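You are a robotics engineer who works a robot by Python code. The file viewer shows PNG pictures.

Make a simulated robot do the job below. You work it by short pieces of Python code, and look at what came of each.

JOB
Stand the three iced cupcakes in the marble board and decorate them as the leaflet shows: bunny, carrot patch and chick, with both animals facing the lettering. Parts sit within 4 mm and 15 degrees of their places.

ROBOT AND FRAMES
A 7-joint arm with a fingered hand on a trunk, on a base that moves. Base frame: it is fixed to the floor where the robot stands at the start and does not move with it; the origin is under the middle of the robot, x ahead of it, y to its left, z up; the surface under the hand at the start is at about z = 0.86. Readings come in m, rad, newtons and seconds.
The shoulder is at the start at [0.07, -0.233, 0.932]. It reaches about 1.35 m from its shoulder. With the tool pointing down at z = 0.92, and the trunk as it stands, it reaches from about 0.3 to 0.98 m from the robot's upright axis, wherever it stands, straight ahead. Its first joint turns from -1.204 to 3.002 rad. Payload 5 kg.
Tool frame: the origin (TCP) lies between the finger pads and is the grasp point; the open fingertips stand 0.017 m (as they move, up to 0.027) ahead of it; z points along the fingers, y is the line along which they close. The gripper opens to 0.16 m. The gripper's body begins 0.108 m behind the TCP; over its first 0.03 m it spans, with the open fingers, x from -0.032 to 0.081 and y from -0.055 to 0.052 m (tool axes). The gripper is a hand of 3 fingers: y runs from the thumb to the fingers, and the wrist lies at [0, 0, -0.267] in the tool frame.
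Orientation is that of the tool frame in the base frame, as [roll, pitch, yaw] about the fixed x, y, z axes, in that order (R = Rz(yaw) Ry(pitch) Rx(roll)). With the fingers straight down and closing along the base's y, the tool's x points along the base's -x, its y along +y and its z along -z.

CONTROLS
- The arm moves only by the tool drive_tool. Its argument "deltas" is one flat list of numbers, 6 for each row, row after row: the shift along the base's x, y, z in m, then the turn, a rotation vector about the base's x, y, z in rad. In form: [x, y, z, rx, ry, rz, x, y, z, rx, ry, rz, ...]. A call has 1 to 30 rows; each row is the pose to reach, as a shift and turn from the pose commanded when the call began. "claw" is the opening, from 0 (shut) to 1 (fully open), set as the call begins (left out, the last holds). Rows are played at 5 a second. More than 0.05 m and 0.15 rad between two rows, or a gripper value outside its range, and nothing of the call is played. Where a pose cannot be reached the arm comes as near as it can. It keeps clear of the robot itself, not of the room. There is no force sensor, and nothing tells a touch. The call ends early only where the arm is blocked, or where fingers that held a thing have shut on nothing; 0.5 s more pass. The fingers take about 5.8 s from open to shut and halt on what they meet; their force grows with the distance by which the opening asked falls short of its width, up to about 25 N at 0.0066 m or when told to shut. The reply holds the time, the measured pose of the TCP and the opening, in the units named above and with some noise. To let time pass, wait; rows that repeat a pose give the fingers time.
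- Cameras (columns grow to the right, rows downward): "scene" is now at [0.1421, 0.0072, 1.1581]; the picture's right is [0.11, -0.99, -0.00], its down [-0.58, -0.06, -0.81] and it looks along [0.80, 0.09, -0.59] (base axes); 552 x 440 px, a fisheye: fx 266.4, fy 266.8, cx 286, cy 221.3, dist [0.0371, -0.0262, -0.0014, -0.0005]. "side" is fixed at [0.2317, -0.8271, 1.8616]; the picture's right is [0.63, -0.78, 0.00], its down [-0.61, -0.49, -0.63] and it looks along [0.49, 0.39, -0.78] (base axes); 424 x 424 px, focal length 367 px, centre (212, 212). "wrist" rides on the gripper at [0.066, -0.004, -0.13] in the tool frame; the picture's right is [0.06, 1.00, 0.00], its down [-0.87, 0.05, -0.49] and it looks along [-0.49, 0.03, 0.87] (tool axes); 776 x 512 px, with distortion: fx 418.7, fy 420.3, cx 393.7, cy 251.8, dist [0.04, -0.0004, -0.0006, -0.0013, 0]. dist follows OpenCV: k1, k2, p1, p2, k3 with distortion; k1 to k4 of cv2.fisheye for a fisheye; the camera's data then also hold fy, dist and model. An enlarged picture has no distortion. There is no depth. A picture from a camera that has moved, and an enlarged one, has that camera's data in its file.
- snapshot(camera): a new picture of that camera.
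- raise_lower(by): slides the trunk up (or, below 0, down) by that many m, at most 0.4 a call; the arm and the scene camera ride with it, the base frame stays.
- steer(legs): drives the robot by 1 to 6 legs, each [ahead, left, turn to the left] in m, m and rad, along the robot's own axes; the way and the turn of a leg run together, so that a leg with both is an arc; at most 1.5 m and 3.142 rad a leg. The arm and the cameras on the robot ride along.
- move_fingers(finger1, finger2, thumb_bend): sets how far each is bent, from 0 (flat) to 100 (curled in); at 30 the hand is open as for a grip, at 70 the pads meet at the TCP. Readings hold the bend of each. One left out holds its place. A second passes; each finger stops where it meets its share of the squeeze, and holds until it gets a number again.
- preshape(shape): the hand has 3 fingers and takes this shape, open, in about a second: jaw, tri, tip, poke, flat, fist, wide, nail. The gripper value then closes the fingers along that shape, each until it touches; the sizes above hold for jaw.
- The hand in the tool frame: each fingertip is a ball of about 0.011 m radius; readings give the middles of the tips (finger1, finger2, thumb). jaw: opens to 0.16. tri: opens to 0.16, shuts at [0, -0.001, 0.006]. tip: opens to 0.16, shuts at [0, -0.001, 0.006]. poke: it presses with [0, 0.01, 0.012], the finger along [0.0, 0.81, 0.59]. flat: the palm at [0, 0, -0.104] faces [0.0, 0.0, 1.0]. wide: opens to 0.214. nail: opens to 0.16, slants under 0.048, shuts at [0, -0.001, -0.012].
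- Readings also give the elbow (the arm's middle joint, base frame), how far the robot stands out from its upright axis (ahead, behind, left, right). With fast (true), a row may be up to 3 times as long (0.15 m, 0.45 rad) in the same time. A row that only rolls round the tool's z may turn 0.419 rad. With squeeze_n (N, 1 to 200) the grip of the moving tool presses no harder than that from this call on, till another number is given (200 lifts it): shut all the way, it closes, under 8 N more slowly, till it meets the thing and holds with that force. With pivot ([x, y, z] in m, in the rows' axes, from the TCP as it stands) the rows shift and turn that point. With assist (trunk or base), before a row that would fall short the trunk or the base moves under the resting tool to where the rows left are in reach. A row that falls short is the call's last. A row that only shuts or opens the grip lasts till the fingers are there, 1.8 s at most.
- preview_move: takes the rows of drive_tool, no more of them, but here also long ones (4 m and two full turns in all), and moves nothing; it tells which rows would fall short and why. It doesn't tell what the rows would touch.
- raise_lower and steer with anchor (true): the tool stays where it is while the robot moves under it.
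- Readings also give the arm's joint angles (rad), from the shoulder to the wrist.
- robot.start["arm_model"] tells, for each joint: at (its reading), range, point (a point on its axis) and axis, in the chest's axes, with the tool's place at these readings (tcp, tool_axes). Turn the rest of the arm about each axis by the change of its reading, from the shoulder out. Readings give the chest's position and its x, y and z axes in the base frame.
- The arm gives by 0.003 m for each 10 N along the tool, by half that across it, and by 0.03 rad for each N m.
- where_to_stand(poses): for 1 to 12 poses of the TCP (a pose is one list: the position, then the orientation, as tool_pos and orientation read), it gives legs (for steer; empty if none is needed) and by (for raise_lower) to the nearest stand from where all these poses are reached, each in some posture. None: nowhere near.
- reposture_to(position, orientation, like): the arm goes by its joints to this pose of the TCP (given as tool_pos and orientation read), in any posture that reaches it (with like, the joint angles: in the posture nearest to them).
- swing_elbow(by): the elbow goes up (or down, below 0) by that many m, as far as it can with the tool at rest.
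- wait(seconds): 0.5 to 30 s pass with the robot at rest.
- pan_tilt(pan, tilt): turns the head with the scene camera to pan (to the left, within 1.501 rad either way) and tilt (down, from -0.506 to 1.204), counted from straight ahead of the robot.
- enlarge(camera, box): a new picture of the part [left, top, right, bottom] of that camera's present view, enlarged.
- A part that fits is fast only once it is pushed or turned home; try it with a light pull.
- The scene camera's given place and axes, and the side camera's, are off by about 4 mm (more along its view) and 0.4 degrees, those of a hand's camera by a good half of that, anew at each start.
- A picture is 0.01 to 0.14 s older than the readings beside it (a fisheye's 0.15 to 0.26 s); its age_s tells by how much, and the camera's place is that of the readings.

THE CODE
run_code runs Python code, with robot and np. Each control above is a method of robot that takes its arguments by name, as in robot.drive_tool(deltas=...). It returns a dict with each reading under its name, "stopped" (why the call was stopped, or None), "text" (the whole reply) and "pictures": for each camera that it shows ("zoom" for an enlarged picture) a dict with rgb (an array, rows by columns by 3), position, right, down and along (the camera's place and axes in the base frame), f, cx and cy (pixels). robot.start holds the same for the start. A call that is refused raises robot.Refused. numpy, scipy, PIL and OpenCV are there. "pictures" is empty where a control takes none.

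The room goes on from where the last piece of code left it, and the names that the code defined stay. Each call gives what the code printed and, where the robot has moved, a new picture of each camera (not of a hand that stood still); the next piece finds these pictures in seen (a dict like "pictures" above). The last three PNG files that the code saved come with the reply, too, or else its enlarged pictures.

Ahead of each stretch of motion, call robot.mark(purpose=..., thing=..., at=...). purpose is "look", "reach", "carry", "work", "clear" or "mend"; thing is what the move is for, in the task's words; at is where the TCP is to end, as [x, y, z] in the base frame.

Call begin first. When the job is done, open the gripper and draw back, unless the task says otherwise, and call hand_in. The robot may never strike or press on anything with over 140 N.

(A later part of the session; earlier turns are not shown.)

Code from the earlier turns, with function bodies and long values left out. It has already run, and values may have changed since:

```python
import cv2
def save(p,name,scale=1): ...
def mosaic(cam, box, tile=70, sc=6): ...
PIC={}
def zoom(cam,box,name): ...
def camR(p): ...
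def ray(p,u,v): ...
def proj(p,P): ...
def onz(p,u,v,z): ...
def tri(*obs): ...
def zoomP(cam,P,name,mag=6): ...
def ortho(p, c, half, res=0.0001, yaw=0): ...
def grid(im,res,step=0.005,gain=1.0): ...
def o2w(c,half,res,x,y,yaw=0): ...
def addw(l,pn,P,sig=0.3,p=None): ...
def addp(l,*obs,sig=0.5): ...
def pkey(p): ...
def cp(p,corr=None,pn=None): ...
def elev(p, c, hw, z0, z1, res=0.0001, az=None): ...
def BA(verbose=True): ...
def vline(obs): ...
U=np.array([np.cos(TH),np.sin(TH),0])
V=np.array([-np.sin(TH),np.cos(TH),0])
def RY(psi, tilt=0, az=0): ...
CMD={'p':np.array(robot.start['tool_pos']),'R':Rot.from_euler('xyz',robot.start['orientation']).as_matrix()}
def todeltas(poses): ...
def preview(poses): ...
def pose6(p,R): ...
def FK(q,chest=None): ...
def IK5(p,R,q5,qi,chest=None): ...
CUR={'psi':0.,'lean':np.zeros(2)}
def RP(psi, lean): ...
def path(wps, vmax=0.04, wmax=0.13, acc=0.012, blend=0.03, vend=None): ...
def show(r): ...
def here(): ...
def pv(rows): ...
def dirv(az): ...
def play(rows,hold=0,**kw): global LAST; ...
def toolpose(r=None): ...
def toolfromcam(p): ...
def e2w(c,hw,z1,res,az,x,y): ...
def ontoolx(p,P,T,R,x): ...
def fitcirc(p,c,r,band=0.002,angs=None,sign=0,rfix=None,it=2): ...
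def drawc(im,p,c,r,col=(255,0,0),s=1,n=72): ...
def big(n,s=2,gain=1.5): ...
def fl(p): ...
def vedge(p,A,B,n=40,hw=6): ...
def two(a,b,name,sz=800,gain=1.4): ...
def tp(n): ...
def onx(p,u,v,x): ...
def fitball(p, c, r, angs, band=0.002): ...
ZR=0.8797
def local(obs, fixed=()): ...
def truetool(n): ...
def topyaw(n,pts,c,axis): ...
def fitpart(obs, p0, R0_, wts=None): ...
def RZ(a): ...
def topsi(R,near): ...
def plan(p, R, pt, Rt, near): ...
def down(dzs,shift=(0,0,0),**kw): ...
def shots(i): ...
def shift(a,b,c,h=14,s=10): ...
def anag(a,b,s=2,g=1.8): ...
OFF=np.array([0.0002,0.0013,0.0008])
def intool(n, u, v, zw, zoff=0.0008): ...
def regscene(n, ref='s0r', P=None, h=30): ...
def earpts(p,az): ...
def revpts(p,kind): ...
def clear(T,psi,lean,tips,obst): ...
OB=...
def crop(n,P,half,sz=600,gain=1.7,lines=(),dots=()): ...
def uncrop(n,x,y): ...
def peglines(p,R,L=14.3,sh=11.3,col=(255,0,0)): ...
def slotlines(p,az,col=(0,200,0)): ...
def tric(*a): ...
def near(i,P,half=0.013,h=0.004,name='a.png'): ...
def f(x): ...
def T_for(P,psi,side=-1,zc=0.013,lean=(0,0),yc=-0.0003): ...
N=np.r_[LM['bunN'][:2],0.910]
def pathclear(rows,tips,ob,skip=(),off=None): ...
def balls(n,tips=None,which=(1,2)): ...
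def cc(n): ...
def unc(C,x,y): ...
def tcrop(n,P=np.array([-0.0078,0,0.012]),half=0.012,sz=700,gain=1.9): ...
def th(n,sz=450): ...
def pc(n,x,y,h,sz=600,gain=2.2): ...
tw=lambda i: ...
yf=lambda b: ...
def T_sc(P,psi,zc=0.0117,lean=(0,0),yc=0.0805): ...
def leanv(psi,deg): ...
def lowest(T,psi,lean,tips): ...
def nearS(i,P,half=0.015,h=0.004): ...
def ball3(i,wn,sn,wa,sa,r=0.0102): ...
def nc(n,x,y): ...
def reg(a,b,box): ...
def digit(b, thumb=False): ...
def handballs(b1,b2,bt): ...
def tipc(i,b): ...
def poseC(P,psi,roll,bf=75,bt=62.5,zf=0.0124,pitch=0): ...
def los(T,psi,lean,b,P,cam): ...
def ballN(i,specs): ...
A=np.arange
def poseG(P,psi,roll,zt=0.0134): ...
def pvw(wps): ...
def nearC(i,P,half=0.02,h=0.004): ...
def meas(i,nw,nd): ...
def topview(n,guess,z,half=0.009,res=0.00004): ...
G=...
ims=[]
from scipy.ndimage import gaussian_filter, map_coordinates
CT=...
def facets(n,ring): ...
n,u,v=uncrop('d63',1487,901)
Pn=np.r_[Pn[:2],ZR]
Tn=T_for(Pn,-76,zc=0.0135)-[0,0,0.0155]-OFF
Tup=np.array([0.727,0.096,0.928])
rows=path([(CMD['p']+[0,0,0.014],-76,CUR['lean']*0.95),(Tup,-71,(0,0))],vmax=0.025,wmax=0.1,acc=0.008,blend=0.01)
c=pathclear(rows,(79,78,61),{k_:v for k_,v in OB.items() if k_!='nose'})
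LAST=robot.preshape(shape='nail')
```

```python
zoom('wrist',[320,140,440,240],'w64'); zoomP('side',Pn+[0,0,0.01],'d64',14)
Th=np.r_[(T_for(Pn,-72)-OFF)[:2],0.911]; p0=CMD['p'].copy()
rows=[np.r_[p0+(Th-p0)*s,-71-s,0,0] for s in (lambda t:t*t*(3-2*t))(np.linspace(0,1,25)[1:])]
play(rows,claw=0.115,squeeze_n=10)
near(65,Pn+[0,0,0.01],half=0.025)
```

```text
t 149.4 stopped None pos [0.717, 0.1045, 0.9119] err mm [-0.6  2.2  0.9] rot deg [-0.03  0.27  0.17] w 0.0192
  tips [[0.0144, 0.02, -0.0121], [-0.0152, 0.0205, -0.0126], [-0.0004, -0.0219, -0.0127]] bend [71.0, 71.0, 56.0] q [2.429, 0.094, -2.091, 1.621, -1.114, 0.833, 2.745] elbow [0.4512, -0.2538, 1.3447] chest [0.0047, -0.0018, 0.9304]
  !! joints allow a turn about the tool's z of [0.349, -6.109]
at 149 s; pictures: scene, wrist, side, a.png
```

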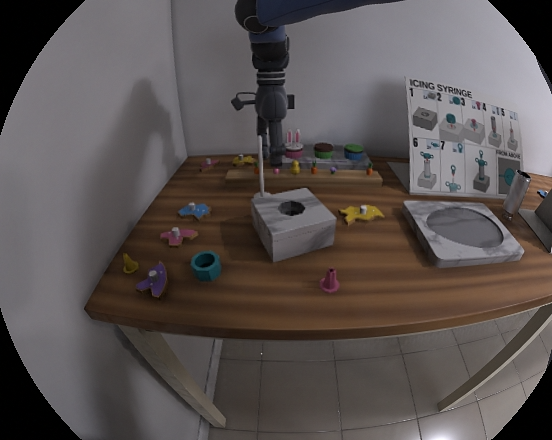

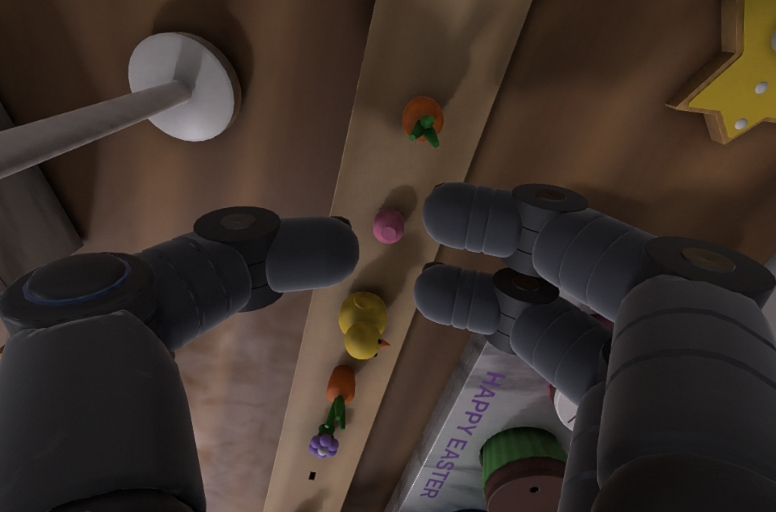

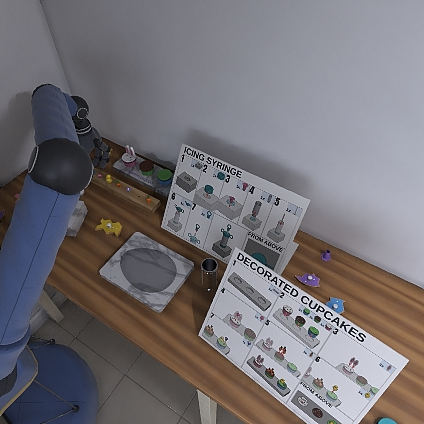

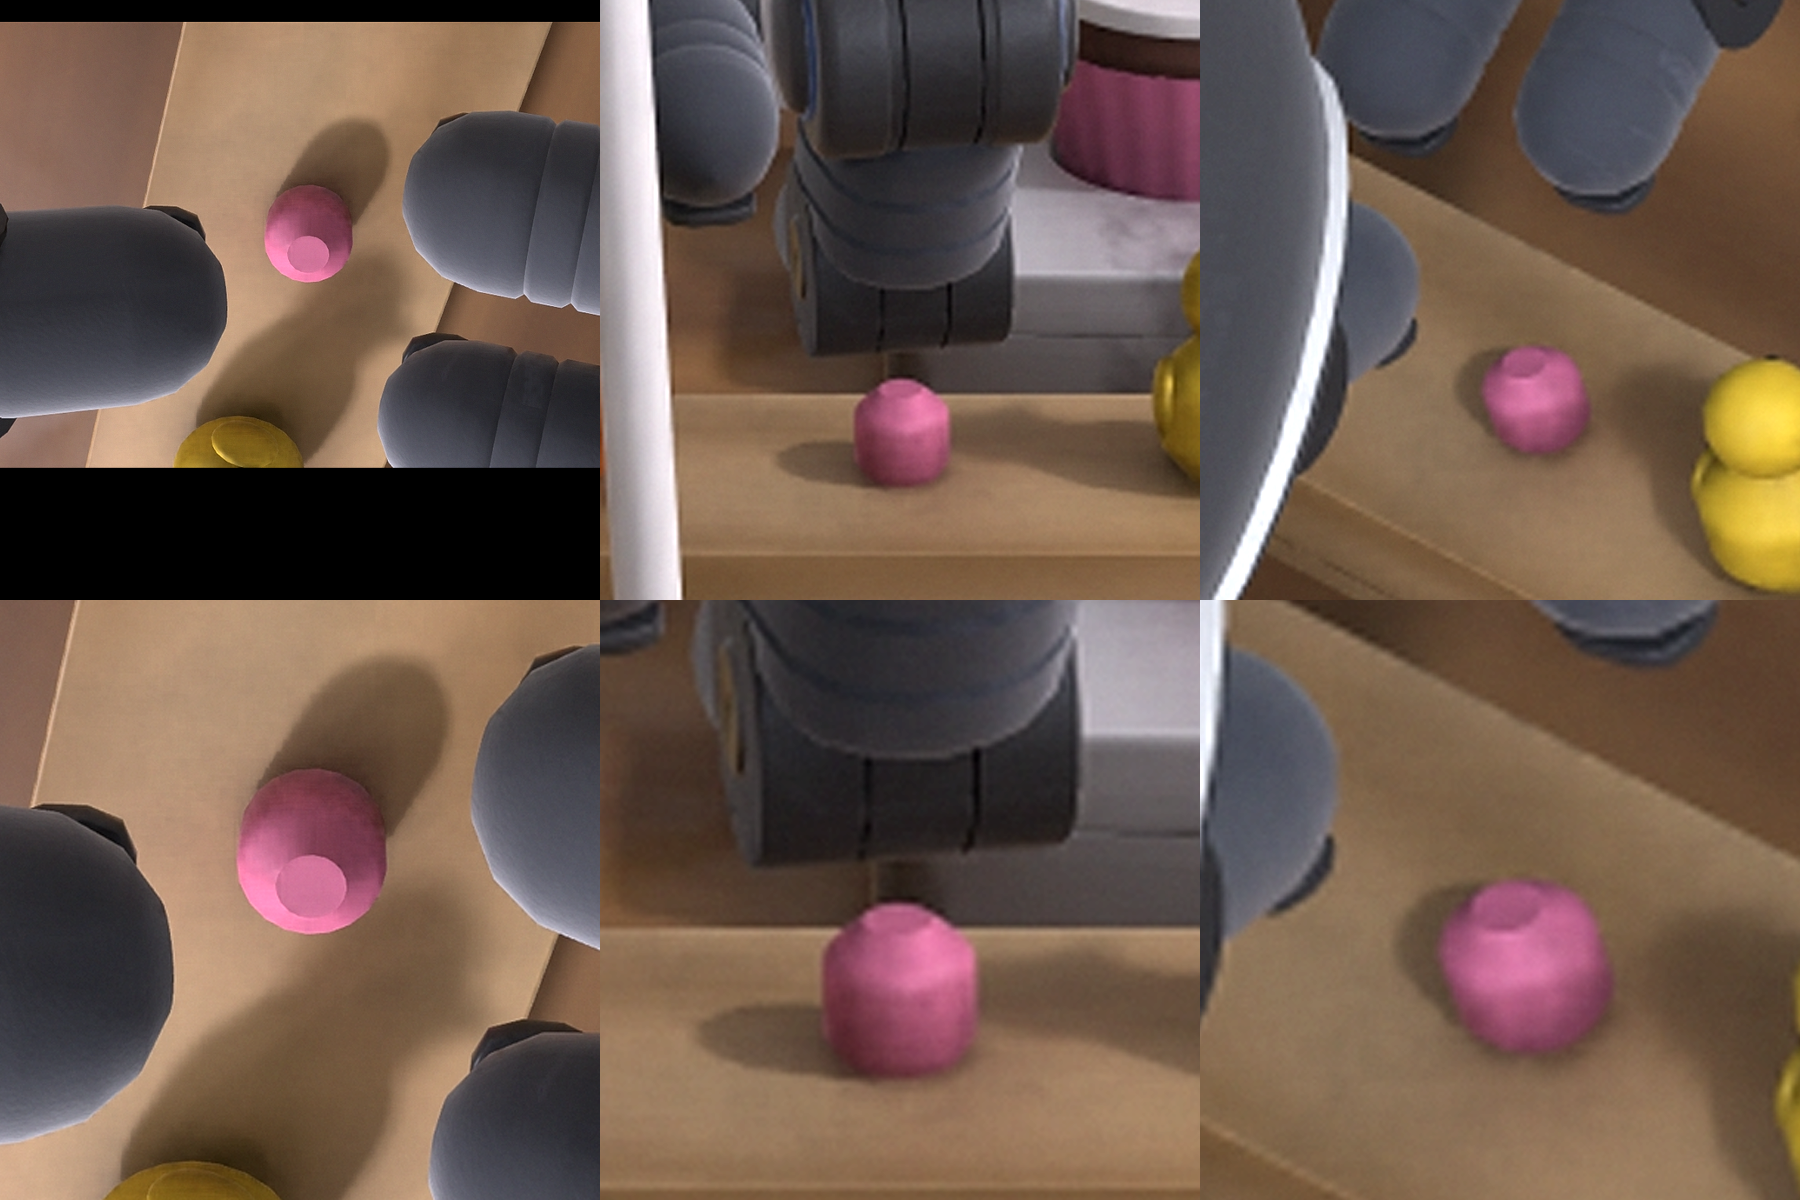

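```python
zoom('wrist',[230,175,560,345],'w65b'); zoom('wrist',[290,200,380,300],'w65t'); zoom('wrist',[400,245,490,335],'w65f')
C=CMD['p']+OFF+[0,0,0.012]; zoomP('side',C+[0.02,0,0],'d65b',9); zoomP('scene',C,'s65b',10)
obs=ballN(1,[('w65f',A(110,260,3)),('d65b',A(20,210,3))])+ballN(2,[('w65t',A(-40,90,3)),('d65b',A(-70,55,3))])+ballN(0,[('w65b',A(110,260,3)),('d65b',A(20,200,3)),('s65b',A(-40,130,3))])
obs+=[('nt',)+uncrop('w65',311,886),('nt',)+uncrop('d65',1505,909),('nt',)+uncrop('s65',898,919)]
X=local(obs); print({k_:(np.round((v-X['nt']+[0,0,0.013])*1e3,2),round(np.linalg.norm((v-X['nt'])[:2])*1e3,1)) for k_,v in X.items()})
T_,R_=truetool('w65'); TI={k_:R_.T@(v-T_) for k_,v in X.items()}; print(X['nt'],T_-CMD['p'],TI)
def nail_lines(c,sg,a,d,a2,d2,hw):
    P=lambda x,a,d:c+R_@np.array([x,-sg*a,d])*1e-3
    q=[P(hw,a,d),P(-hw,a,d),P(-hw,a2,d2),P(hw,a2,d2)]
    return [(q[i],q[(i+1)%4],(0,255,0)) for i in range(4)]
Lf=nail_lines(X['f1'],1,6,12.5,-6,11,6.5); L0=nail_lines(X['f0'],1,6,12.5,-6,11,6.5); Lt=nail_lines(X['f2'],-1,7,13.5,-6,12,7.3)
save(np.vstack([np.hstack([crop('w65f',X['f1'],0.017,600,2.5,lines=Lf),crop('d65b',X['f1'],0.017,600,2.5,lines=Lf),crop('s65b',X['f0'],0.017,600,2.5,lines=L0)]),np.hstack([crop('w65t',X['f2'],0.017,600,2.5,lines=Lt),crop('d65b',X['f2'],0.017,600,2.5,lines=Lt),crop('s65b',X['f2'],0.03,600,2.5,lines=Lt)])]),'a.png')
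```

```text
w65f 9.96 0.92  d65b 10.33 0.88
  w65t 11.9 0.75  d65b 11.5 0.55
  w65b 10.23 0.8  d65b 10.74 0.7  s65b 11.54 0.54
res mm [0.04 0.18 0.02 0.08 0.14 0.3  0.55 0.17 0.39 0.53]
{'f0': (array([11.36, 28.61, 44.44]), np.float64(30.8)), 'f1': (array([20.62, -0.35, 43.19]), np.float64(20.6)), 'f2': (array([-22.82,   1.32,  44.69]), np.float64(22.9)), 'nt': (array([ 0.,  0., 13.]), np.float64(0.0))}
[0.7207 0.0965 0.8917] [ 0.001   0.0015 -0.0008] {'f0': array([ 0.016 ,  0.0194, -0.0129]), 'f1': array([-0.0144,  0.0192, -0.0117]), 'f2': array([ 0.0008, -0.0215, -0.013 ]), 'nt': array([-0.0076, -0.0002,  0.0186])}
at 149 s; pictures: a.png
```

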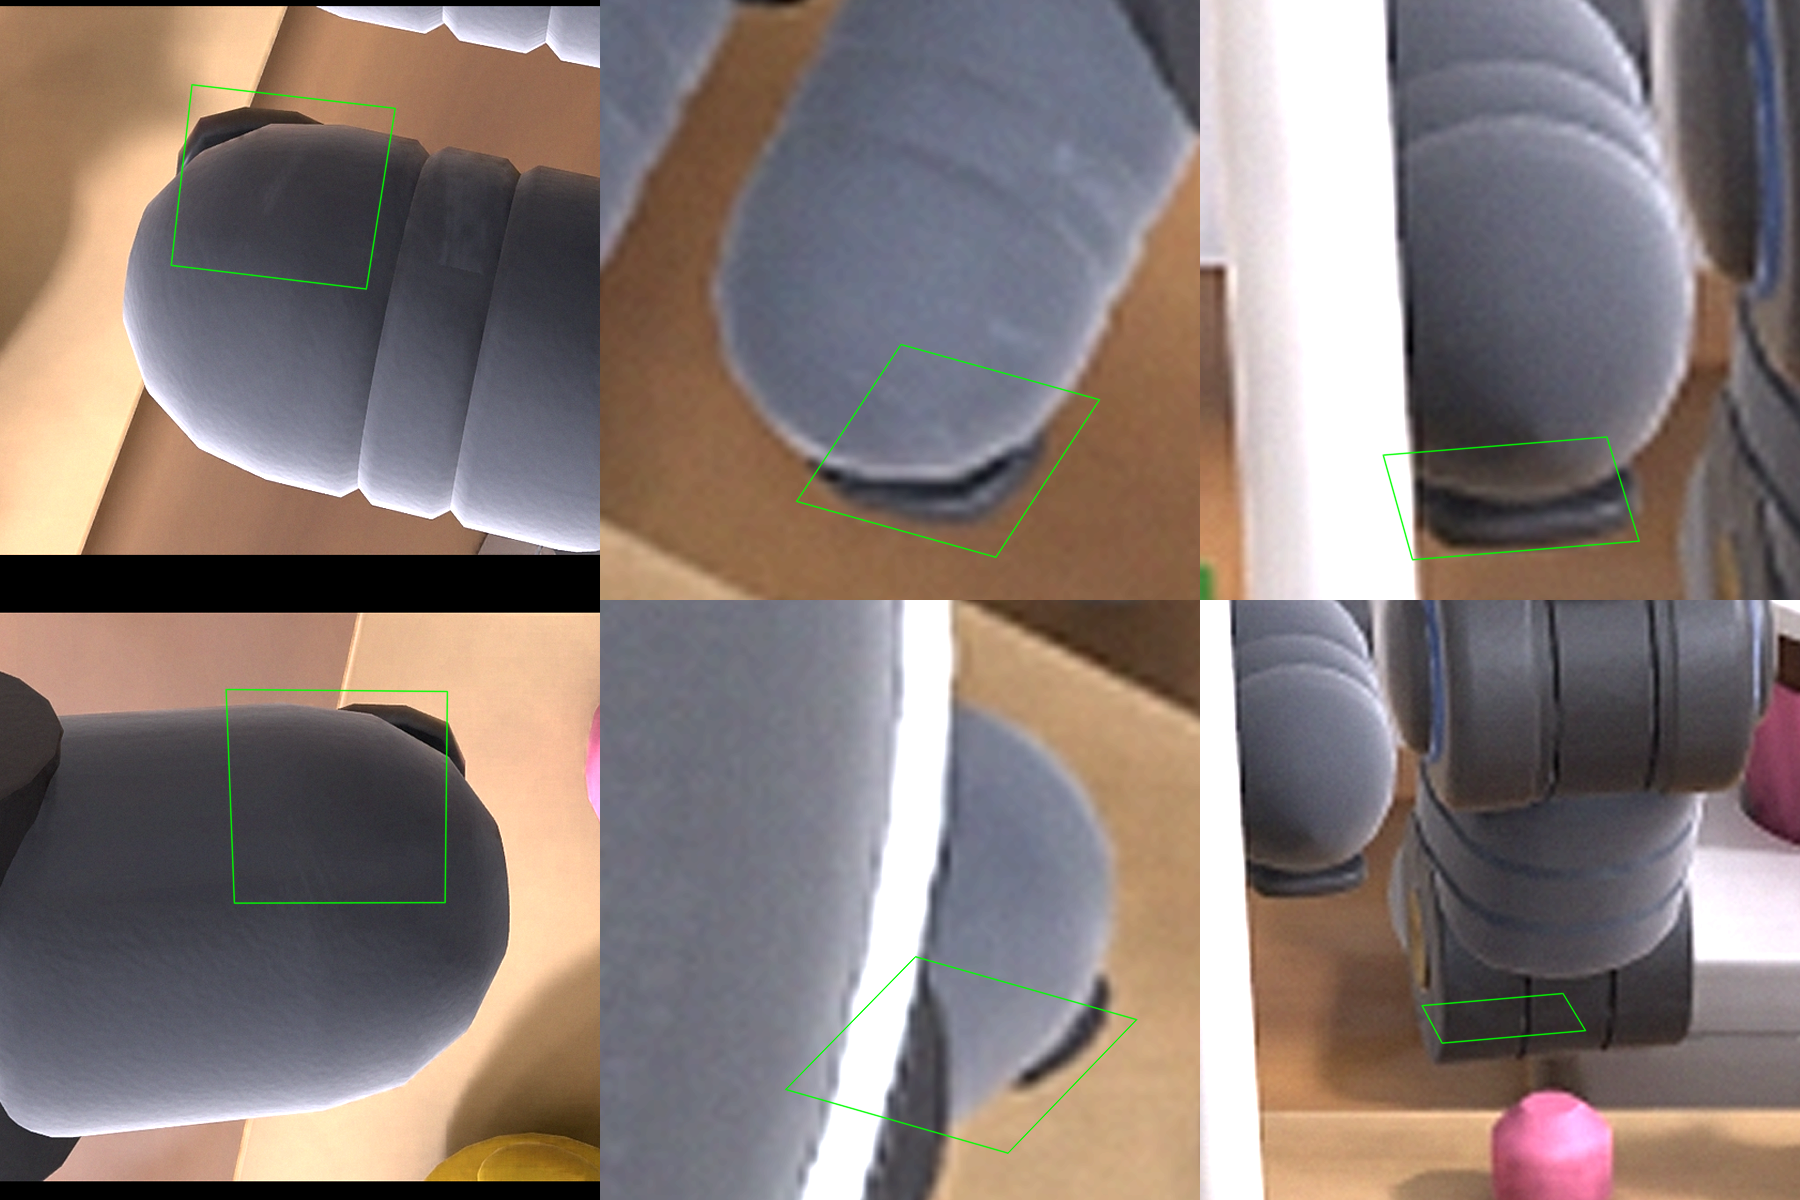

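```python
Pn=np.array([0.7203,0.0963,ZR])
sh=CMD['R']@np.array([-0.0005,0,0])
robot.mark(purpose='reach',thing='bunny nose',at=fl(CMD['p']+sh-[0,0,0.0315]))
down((5,14,23,28.5,31,31.5),shift=sh)
near(66,Pn+[0,0,0.005],half=0.02)
```

```text
t 150.9 stopped None pos [0.7182, 0.1034, 0.8824] err mm [0.5 1.6 2.9] rot deg [-0.03  0.27  0.17] w 0.0192
  tips [[0.0144, 0.02, -0.0121], [-0.0152, 0.0205, -0.0126], [-0.0004, -0.0219, -0.0127]] bend [71.0, 71.0, 56.0] q [2.389, 0.106, -2.08, 1.653, -1.103, 0.778, 2.772] elbow [0.4706, -0.2574, 1.3295] chest [0.0047, -0.0019, 0.9304]
  !! joints allow a turn about the tool's z of [0.349, -6.109]
at 151 s; pictures: scene, wrist, side, a.png
```

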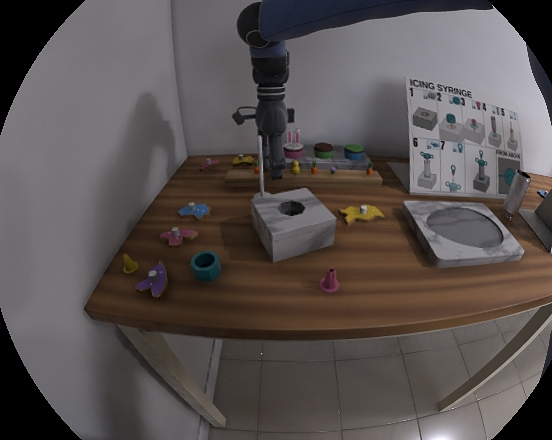

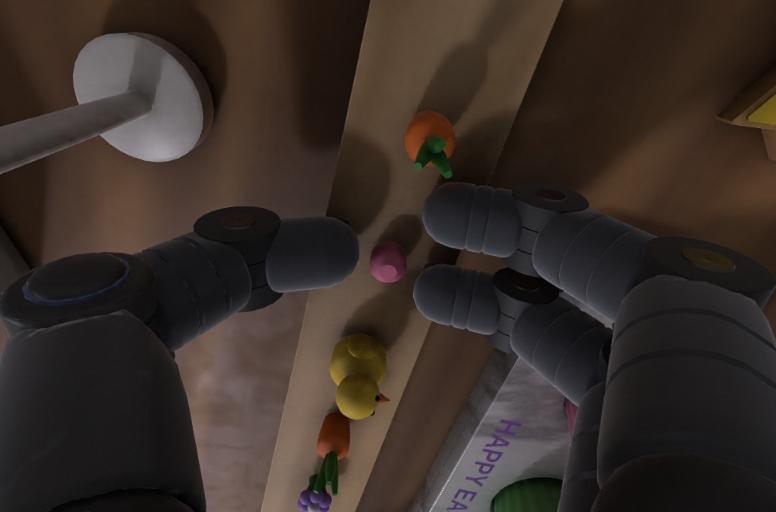

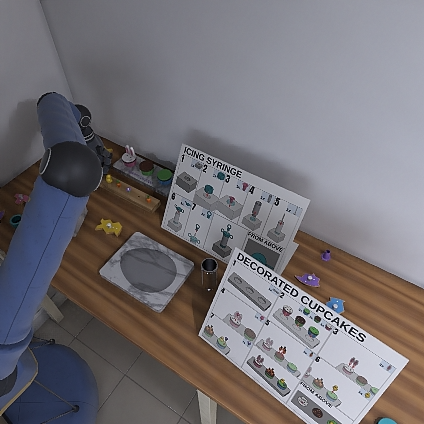

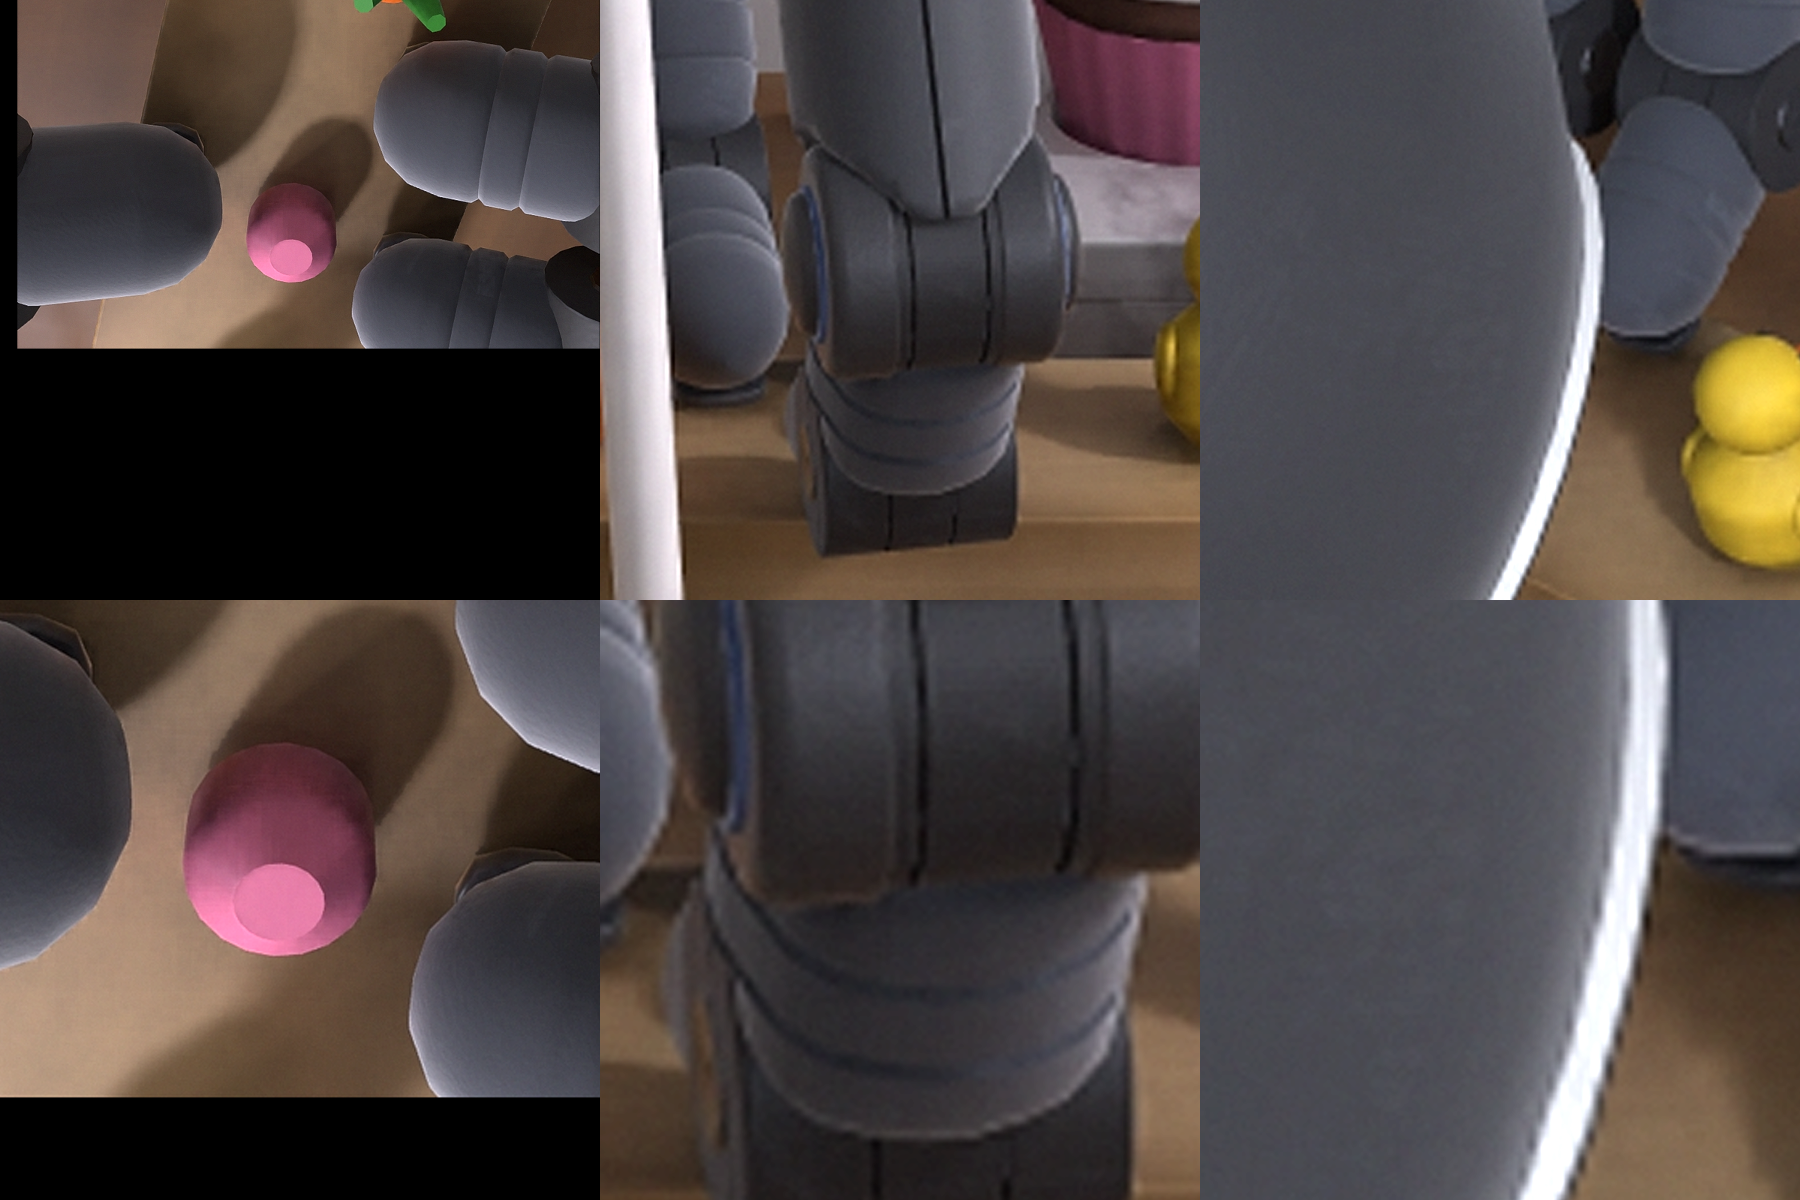

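```python
def headobs(names,H):
    obs=[]
    for n_ in names:
        an={'w':A(20,200,4),'s':A(180,360,4),'d':A(170,350,4)}[n_[0]]
        c,rr,inl=fitball(cp(n_),H,0.008,an,band=0.003); uv=proj(cp(n_),c); obs.append(('head',n_,uv[0],uv[1])); print(' ',n_,round(rr*1e3,2),round(inl,2),end='')
    print(); return obs
H=Pn-0.046*V+0.001*U+[0,0,0.0255]
def measN(i,nw):
    zoom('wrist',[260,170,520,430],'w%db'%i); zoomP('side',H+0.015*V,'d%db'%i,12); zoomP('scene',Pn-0.01*V+[0,0,0.02],'s%db'%i,8)
    obs=ballN(1,[('w%db'%i,A(110,230,3)),('d%db'%i,A(30,130,3))])+ballN(0,[('w%db'%i,A(110,240,3)),('s%db'%i,A(-20,110,3))])+headobs([c+'%db'%i for c in 'wsd'],H)
    X=local(obs); T_,R_=truetool('w%db'%i); n,u,v=uncrop('w%d'%i,*nw); X['nt']=onz(cp(n),u,v,X['head'][2]-0.0127)
    print({k_:np.round((v-X['nt']+[0,0,0.013])*1e3,2) for k_,v in X.items()}); print(X['nt'],X['head'],T_-CMD['p'],{k_:R_.T@(v-T_) for k_,v in X.items()}); return X
X=measN(66,(279,901))
for zo in (0.001,0.002,0.003): print(zo,intool(*uncrop('w66',279,901),ZR+0.013,zo),np.linalg.norm(intool(*uncrop('w66',183.5,862),ZR+0.0095,zo)-intool(*uncrop('w66',376,862),ZR+0.0095,zo)))
```

```text
w66b 10.09 0.95  d66b 10.67 0.85
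  w66b 10.08 0.86  s66b 10.26 0.93
  w66b 7.92 0.98  s66b 7.91 1.0  d66b 7.77 0.56
res mm [0.04 0.19 0.01 0.02 0.   0.02 0.02]
{'f0': array([11.78, 27.22, 12.15]), 'f1': array([20.95, -1.38, 12.34]), 'head': array([  6.38, -45.55,  25.7 ]), 'nt': array([ 0.,  0., 13.])}
[0.7206 0.0969 0.8921] [0.727  0.0514 0.9048] [0.0006 0.0019 0.0014] {'f0': array([ 0.015 ,  0.0197, -0.0105]), 'f1': array([-0.015 ,  0.0195, -0.0107]), 'head': array([-0.0524, -0.0082, -0.024 ]), 'nt': array([-0.0072,  0.    , -0.0113])}
0.001 [-0.0066 -0.     -0.0122] 0.012704517723536932
0.002 [-0.0072  0.     -0.0112] 0.01280815210903123
0.003 [-0.0078  0.     -0.0102] 0.012911786494525528
at 151 s; pictures: 667_zoom.png, 669_zoom.png, 671_zoom.png
```

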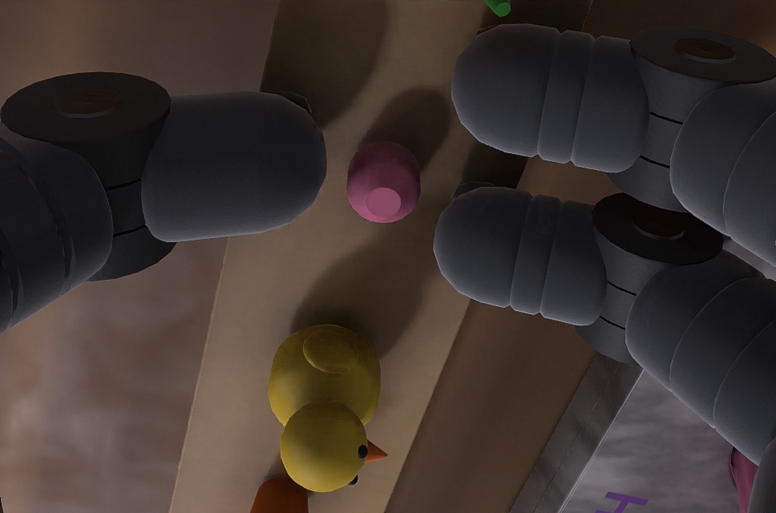

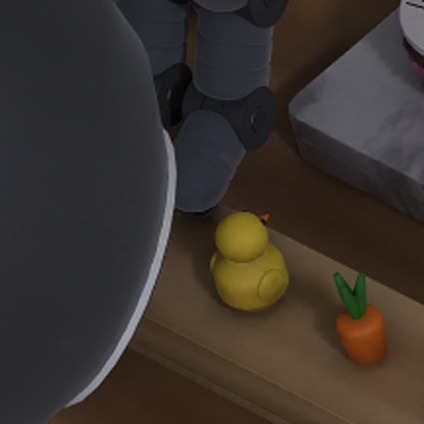

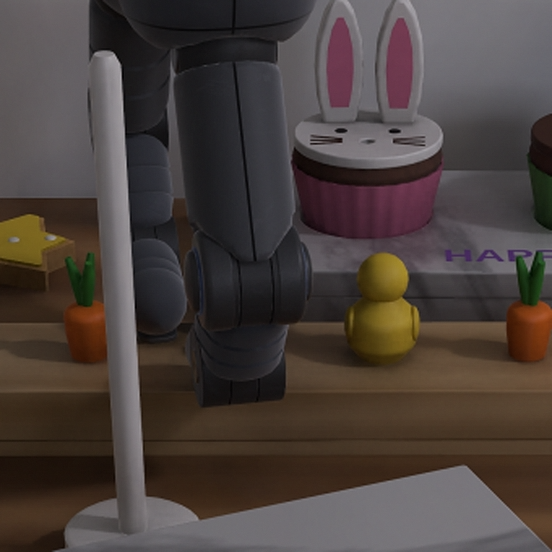

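```python
down((1.3,))
down((0,),claw=0,squeeze_n=6)
near(67,Pn+[0,0,0.005],half=0.02)
```

```text
t 151.4 stopped None pos [0.7181, 0.1024, 0.8806] err mm [0.4 0.6 2.4] rot deg [0.01 0.16 0.17] w 0.019
  tips [[0.0144, 0.02, -0.0121], [-0.0152, 0.0205, -0.0126], [-0.0004, -0.0219, -0.0127]] bend [71.0, 71.0, 56.0] q [2.389, 0.106, -2.08, 1.655, -1.103, 0.777, 2.773] elbow [0.4698, -0.2586, 1.3275] chest [0.0046, -0.0019, 0.9304]
  !! joints allow a turn about the tool's z of [0.349, -6.109]
t 152.9 stopped None pos [0.7181, 0.1024, 0.8803] err mm [0.4 0.6 2.1] rot deg [-0.1   0.12  0.29] w 0.004
  tips [[0.0145, 0.0094, -0.0128], [-0.0147, 0.0133, -0.0123], [0.0007, -0.0139, -0.0132]] bend [75.0, 73.0, 60.0] q [2.389, 0.106, -2.08, 1.655, -1.103, 0.777, 2.772] elbow [0.4698, -0.2586, 1.3275] chest [0.0046, -0.0019, 0.9304]
  !! joints allow a turn about the tool's z of [0.349, -6.109]
at 153 s; pictures: scene, wrist, side, a.png
```

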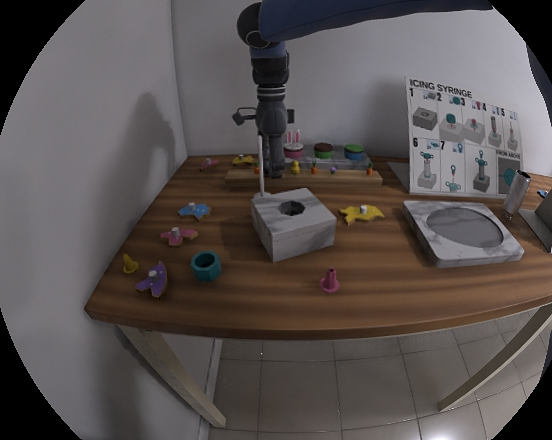

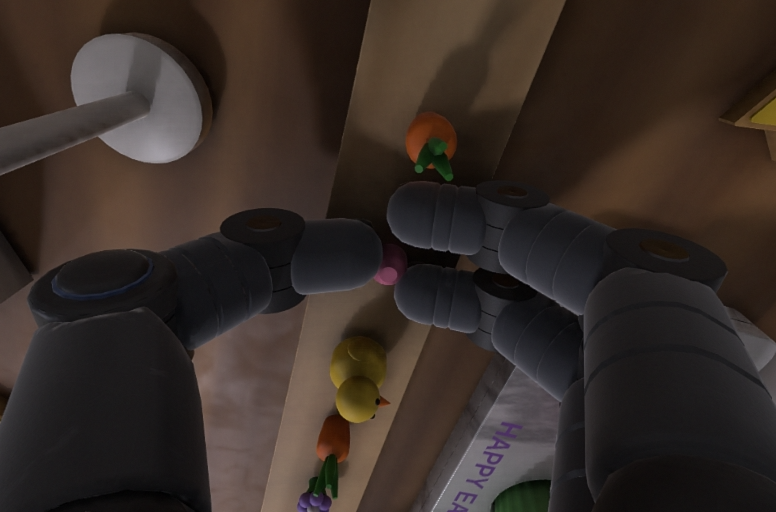

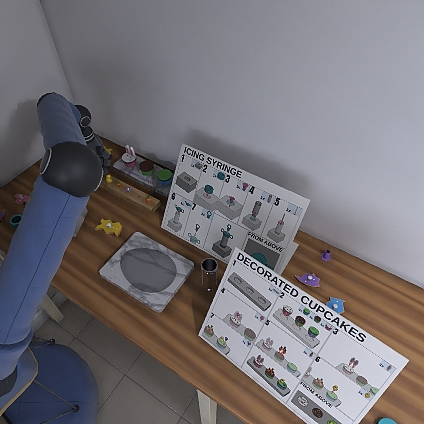

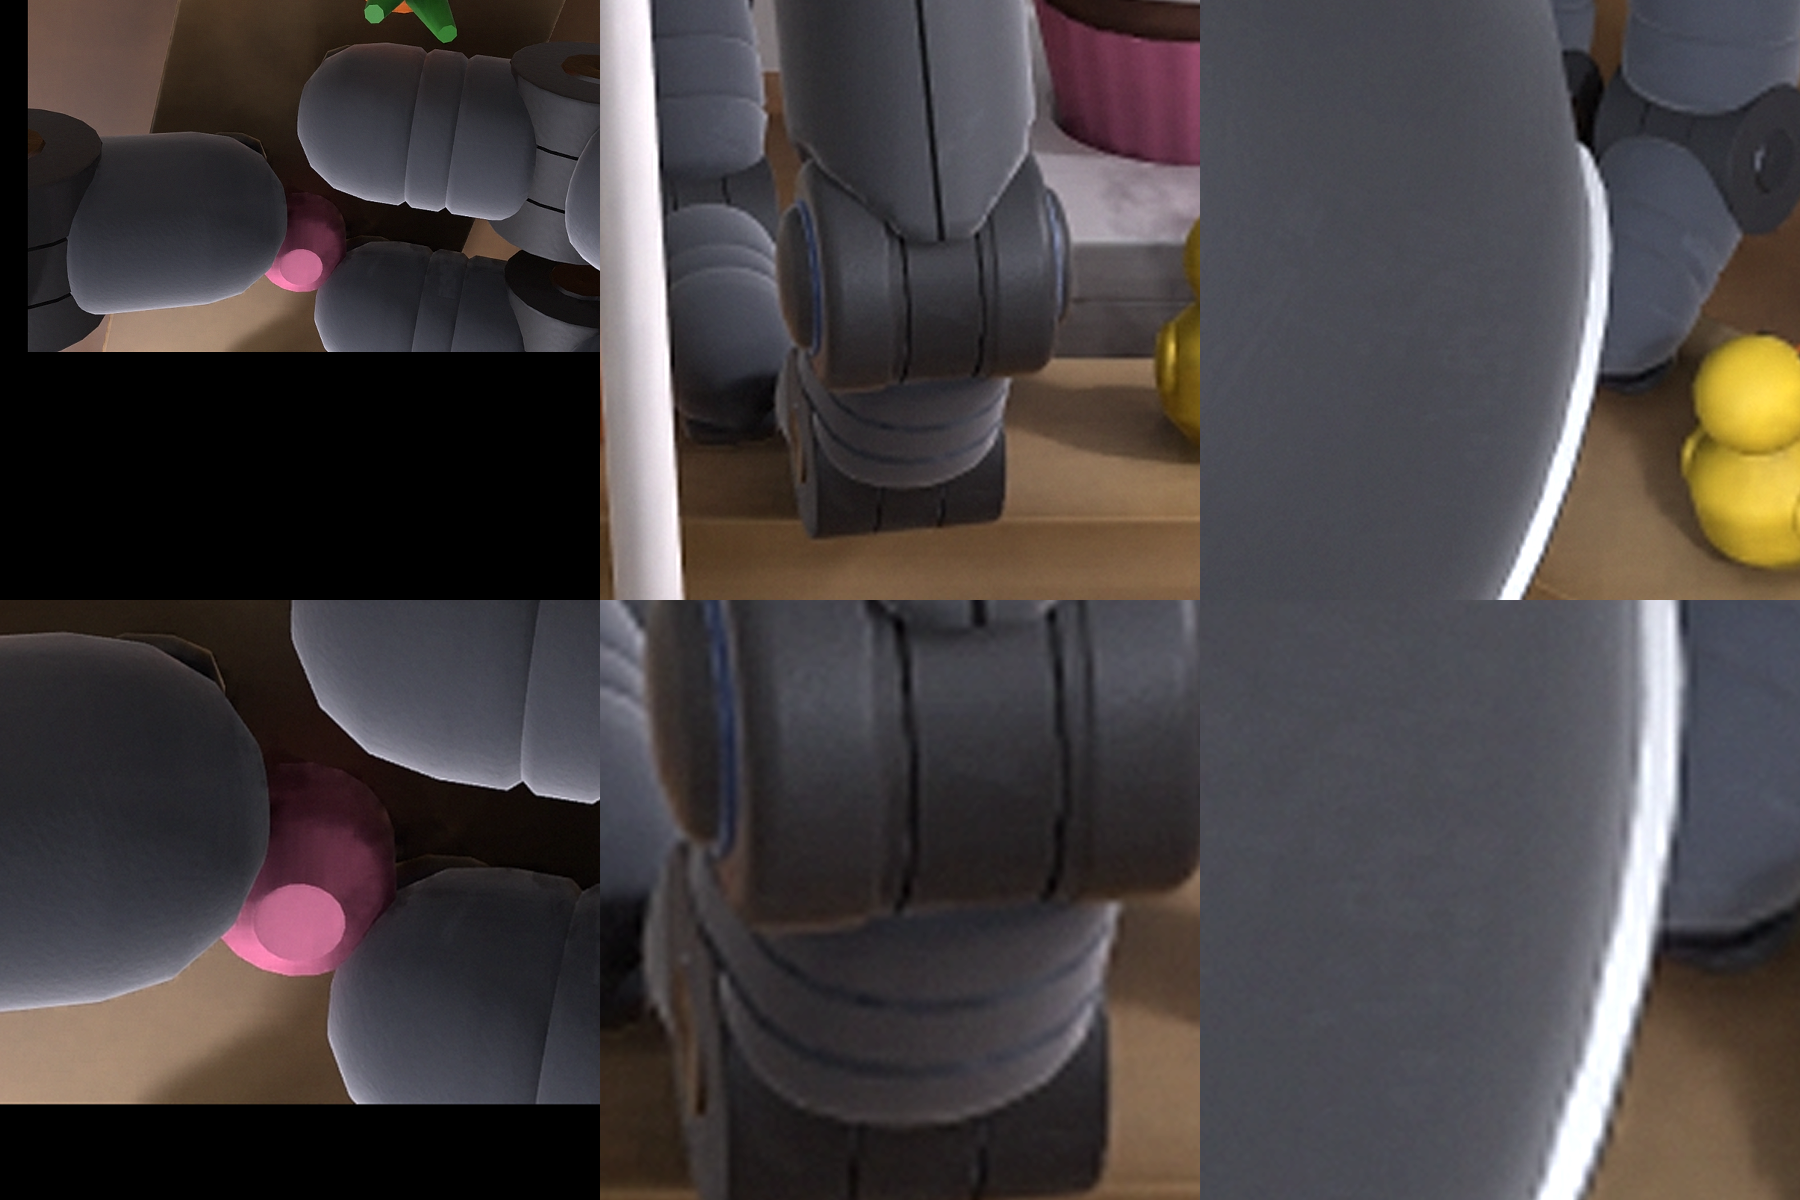

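```python
Tplace=T_for(N,25)-[0,0,0.018]
robot.mark(purpose='carry',thing='bunny nose',at=fl(Tplace))
down((-4,-9))
zoom('wrist',[300,170,490,330],'w68'); zoomP('scene',Pn+[0,0,0.012],'s68',12); zoomP('side',Pn+[0,0,0.012],'d68',14)
Pt=np.array([-0.0075,0,-0.005])
save(np.vstack([np.hstack([tcrop('w67',Pt,0.018,700,2.5),tcrop('w68',Pt,0.018,700,2.5)]),np.hstack([crop('s68',Pn+[0,0,0.008],0.03,700),crop('d68',Pn+[0,0,0.008],0.03,700)])]),'a.png')
```

```text
t 153.8 stopped None pos [0.7193, 0.1039, 0.8878] err mm [1.6 2.1 0.6] rot deg [-0.03  0.27  0.17] w 0.0021
  tips [[0.0145, 0.0094, -0.0128], [-0.015, 0.0135, -0.0107], [-0.0002, -0.0143, -0.013]] bend [75.0, 73.0, 60.0] q [2.402, 0.103, -2.089, 1.648, -1.096, 0.792, 2.768] elbow [0.463, -0.2586, 1.3346] chest [0.0035, -0.0016, 0.9309]
  !! joints allow a turn about the tool's z of [0.349, -6.109]
at 154 s; pictures: scene, wrist, side, a.png
```

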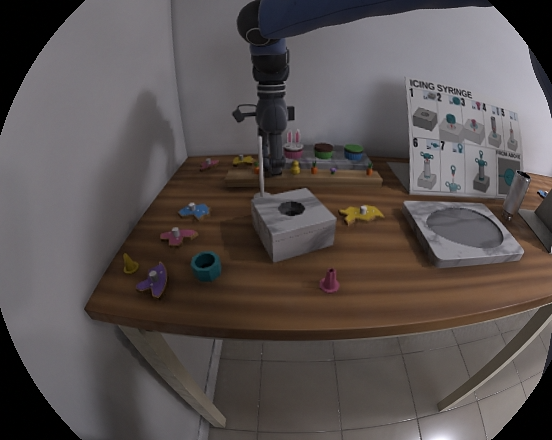

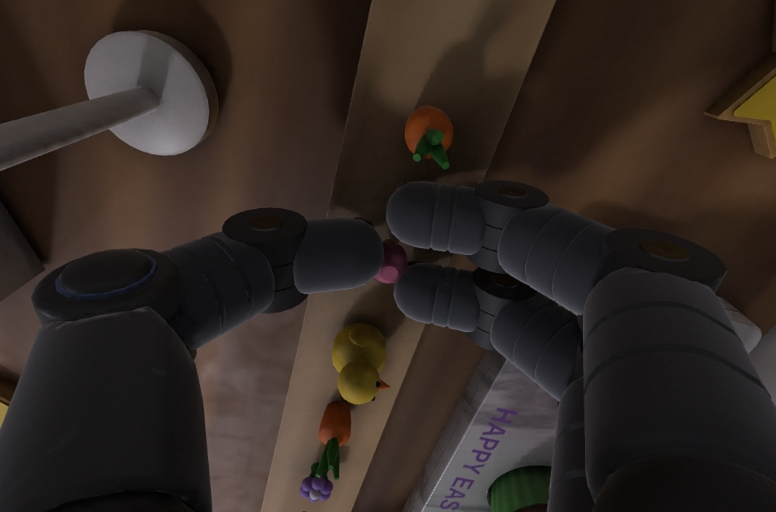

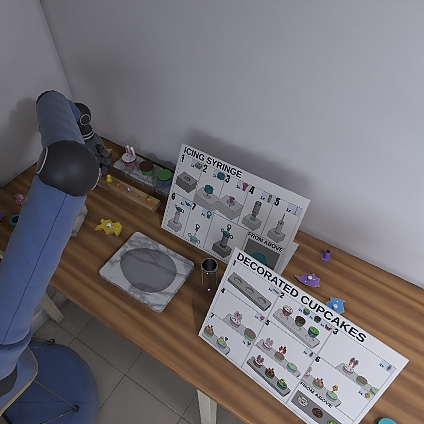

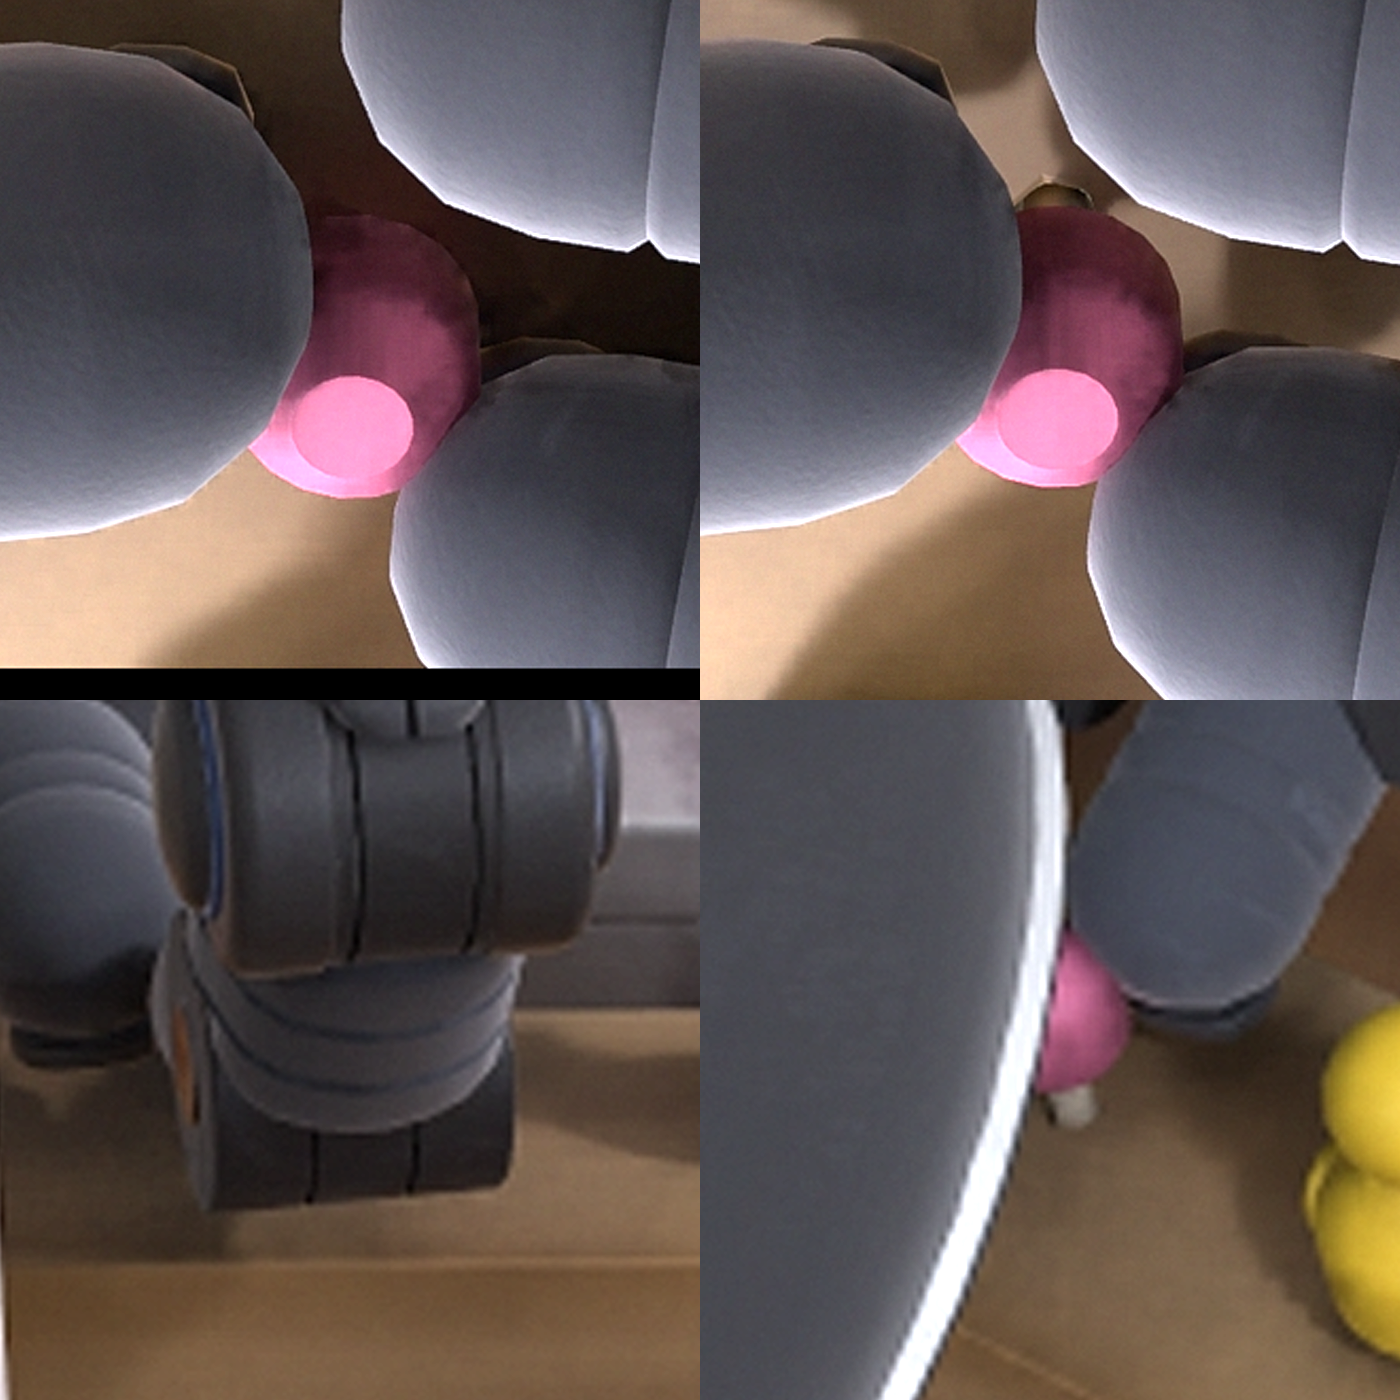

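```python
PIC['W68']=dict(seen['wrist'],cam='wrist')
def onx(n,u,v,x): o,d=ray(tp(n),u,v); return o+d*(x-o[0])/d[0]
print([np.round(onx('W68',*a),4) for a in ((512,192,0.0274),(665,249,0.0287),(265,224,0.0138),(106,273,0.0165))])
SHAPE=['nail']
_digit0=digit
def digit(b,thumb=False):
    if SHAPE[0]!='nail': return _digit0(b,thumb)
    y=abs(b)   # in the nail shape b is the tip's distance from the middle
    if thumb: return np.array([0.058+0.45*(y-0.014),-0.055]),np.array([y+0.0255,-0.019]),np.array([y,-0.0125])
    return np.array([0.063+0.4*(y-0.0094),-0.053]),np.array([y+0.025,-0.021]),np.array([y,-0.0115])
def T_n(P,psi,side=-1,zc=0.0122,lean=(0,0)): return P+[0,0,zc]-RP(psi,lean)@np.array([side*0.0073,0.0004,-0.0115])
NB=(0.0094,0.0135,0.0143)
for ps in (22,27,32,37): print(ps,clear(T_n(N,ps),ps,(0,0),NB,{k_:OB[k_] for k_ in('earL','earR')}),clear(T_n(N,ps),ps,(0,0),(0.02,0.02,0.021),{k_:OB[k_] for k_ in('earL','earR')}),[los(T_n(N+[0,0,0.015],ps),ps,(0,0),NB,N+[0,0,0.001],c) for c in('wrist','scene','side')])
```

```text
[array([ 0.0274,  0.0328, -0.0211]), array([ 0.0287,  0.0567, -0.0535]), array([ 0.0138, -0.0364, -0.0223]), array([ 0.0165, -0.0604, -0.055 ])]
22 {'earL': (2.9, 'f2distal'), 'earR': (7.7, 'thDIP')} {'earL': (5.0, 'f2distal'), 'earR': (8.1, 'thdistal')} [(2.6, 'f1distal'), (6.5, 'f1distal'), (2.0, 'thdistal')]
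27 {'earL': (4.2, 'f2distal'), 'earR': (5.6, 'thDIP')} {'earL': (6.8, 'f2distal'), 'earR': (6.0, 'thdistal')} [(2.6, 'f1distal'), (6.4, 'f1distal'), (3.2, 'thdistal')]
32 {'earL': (5.5, 'f2distal'), 'earR': (3.7, 'thDIP')} {'earL': (8.6, 'f2distal'), 'earR': (3.8, 'thdistal')} [(2.6, 'f1distal'), (6.6, 'f1distal'), (4.3, 'thdistal')]
37 {'earL': (6.9, 'f2distal'), 'earR': (1.6, 'thdistal')} {'earL': (10.4, 'f2distal'), 'earR': (1.7, 'thdistal')} [(2.6, 'f1distal'), (7.1, 'f1distal'), (5.5, 'thdistal')]
at 154 s; pictures: none, as the robot has not moved
```

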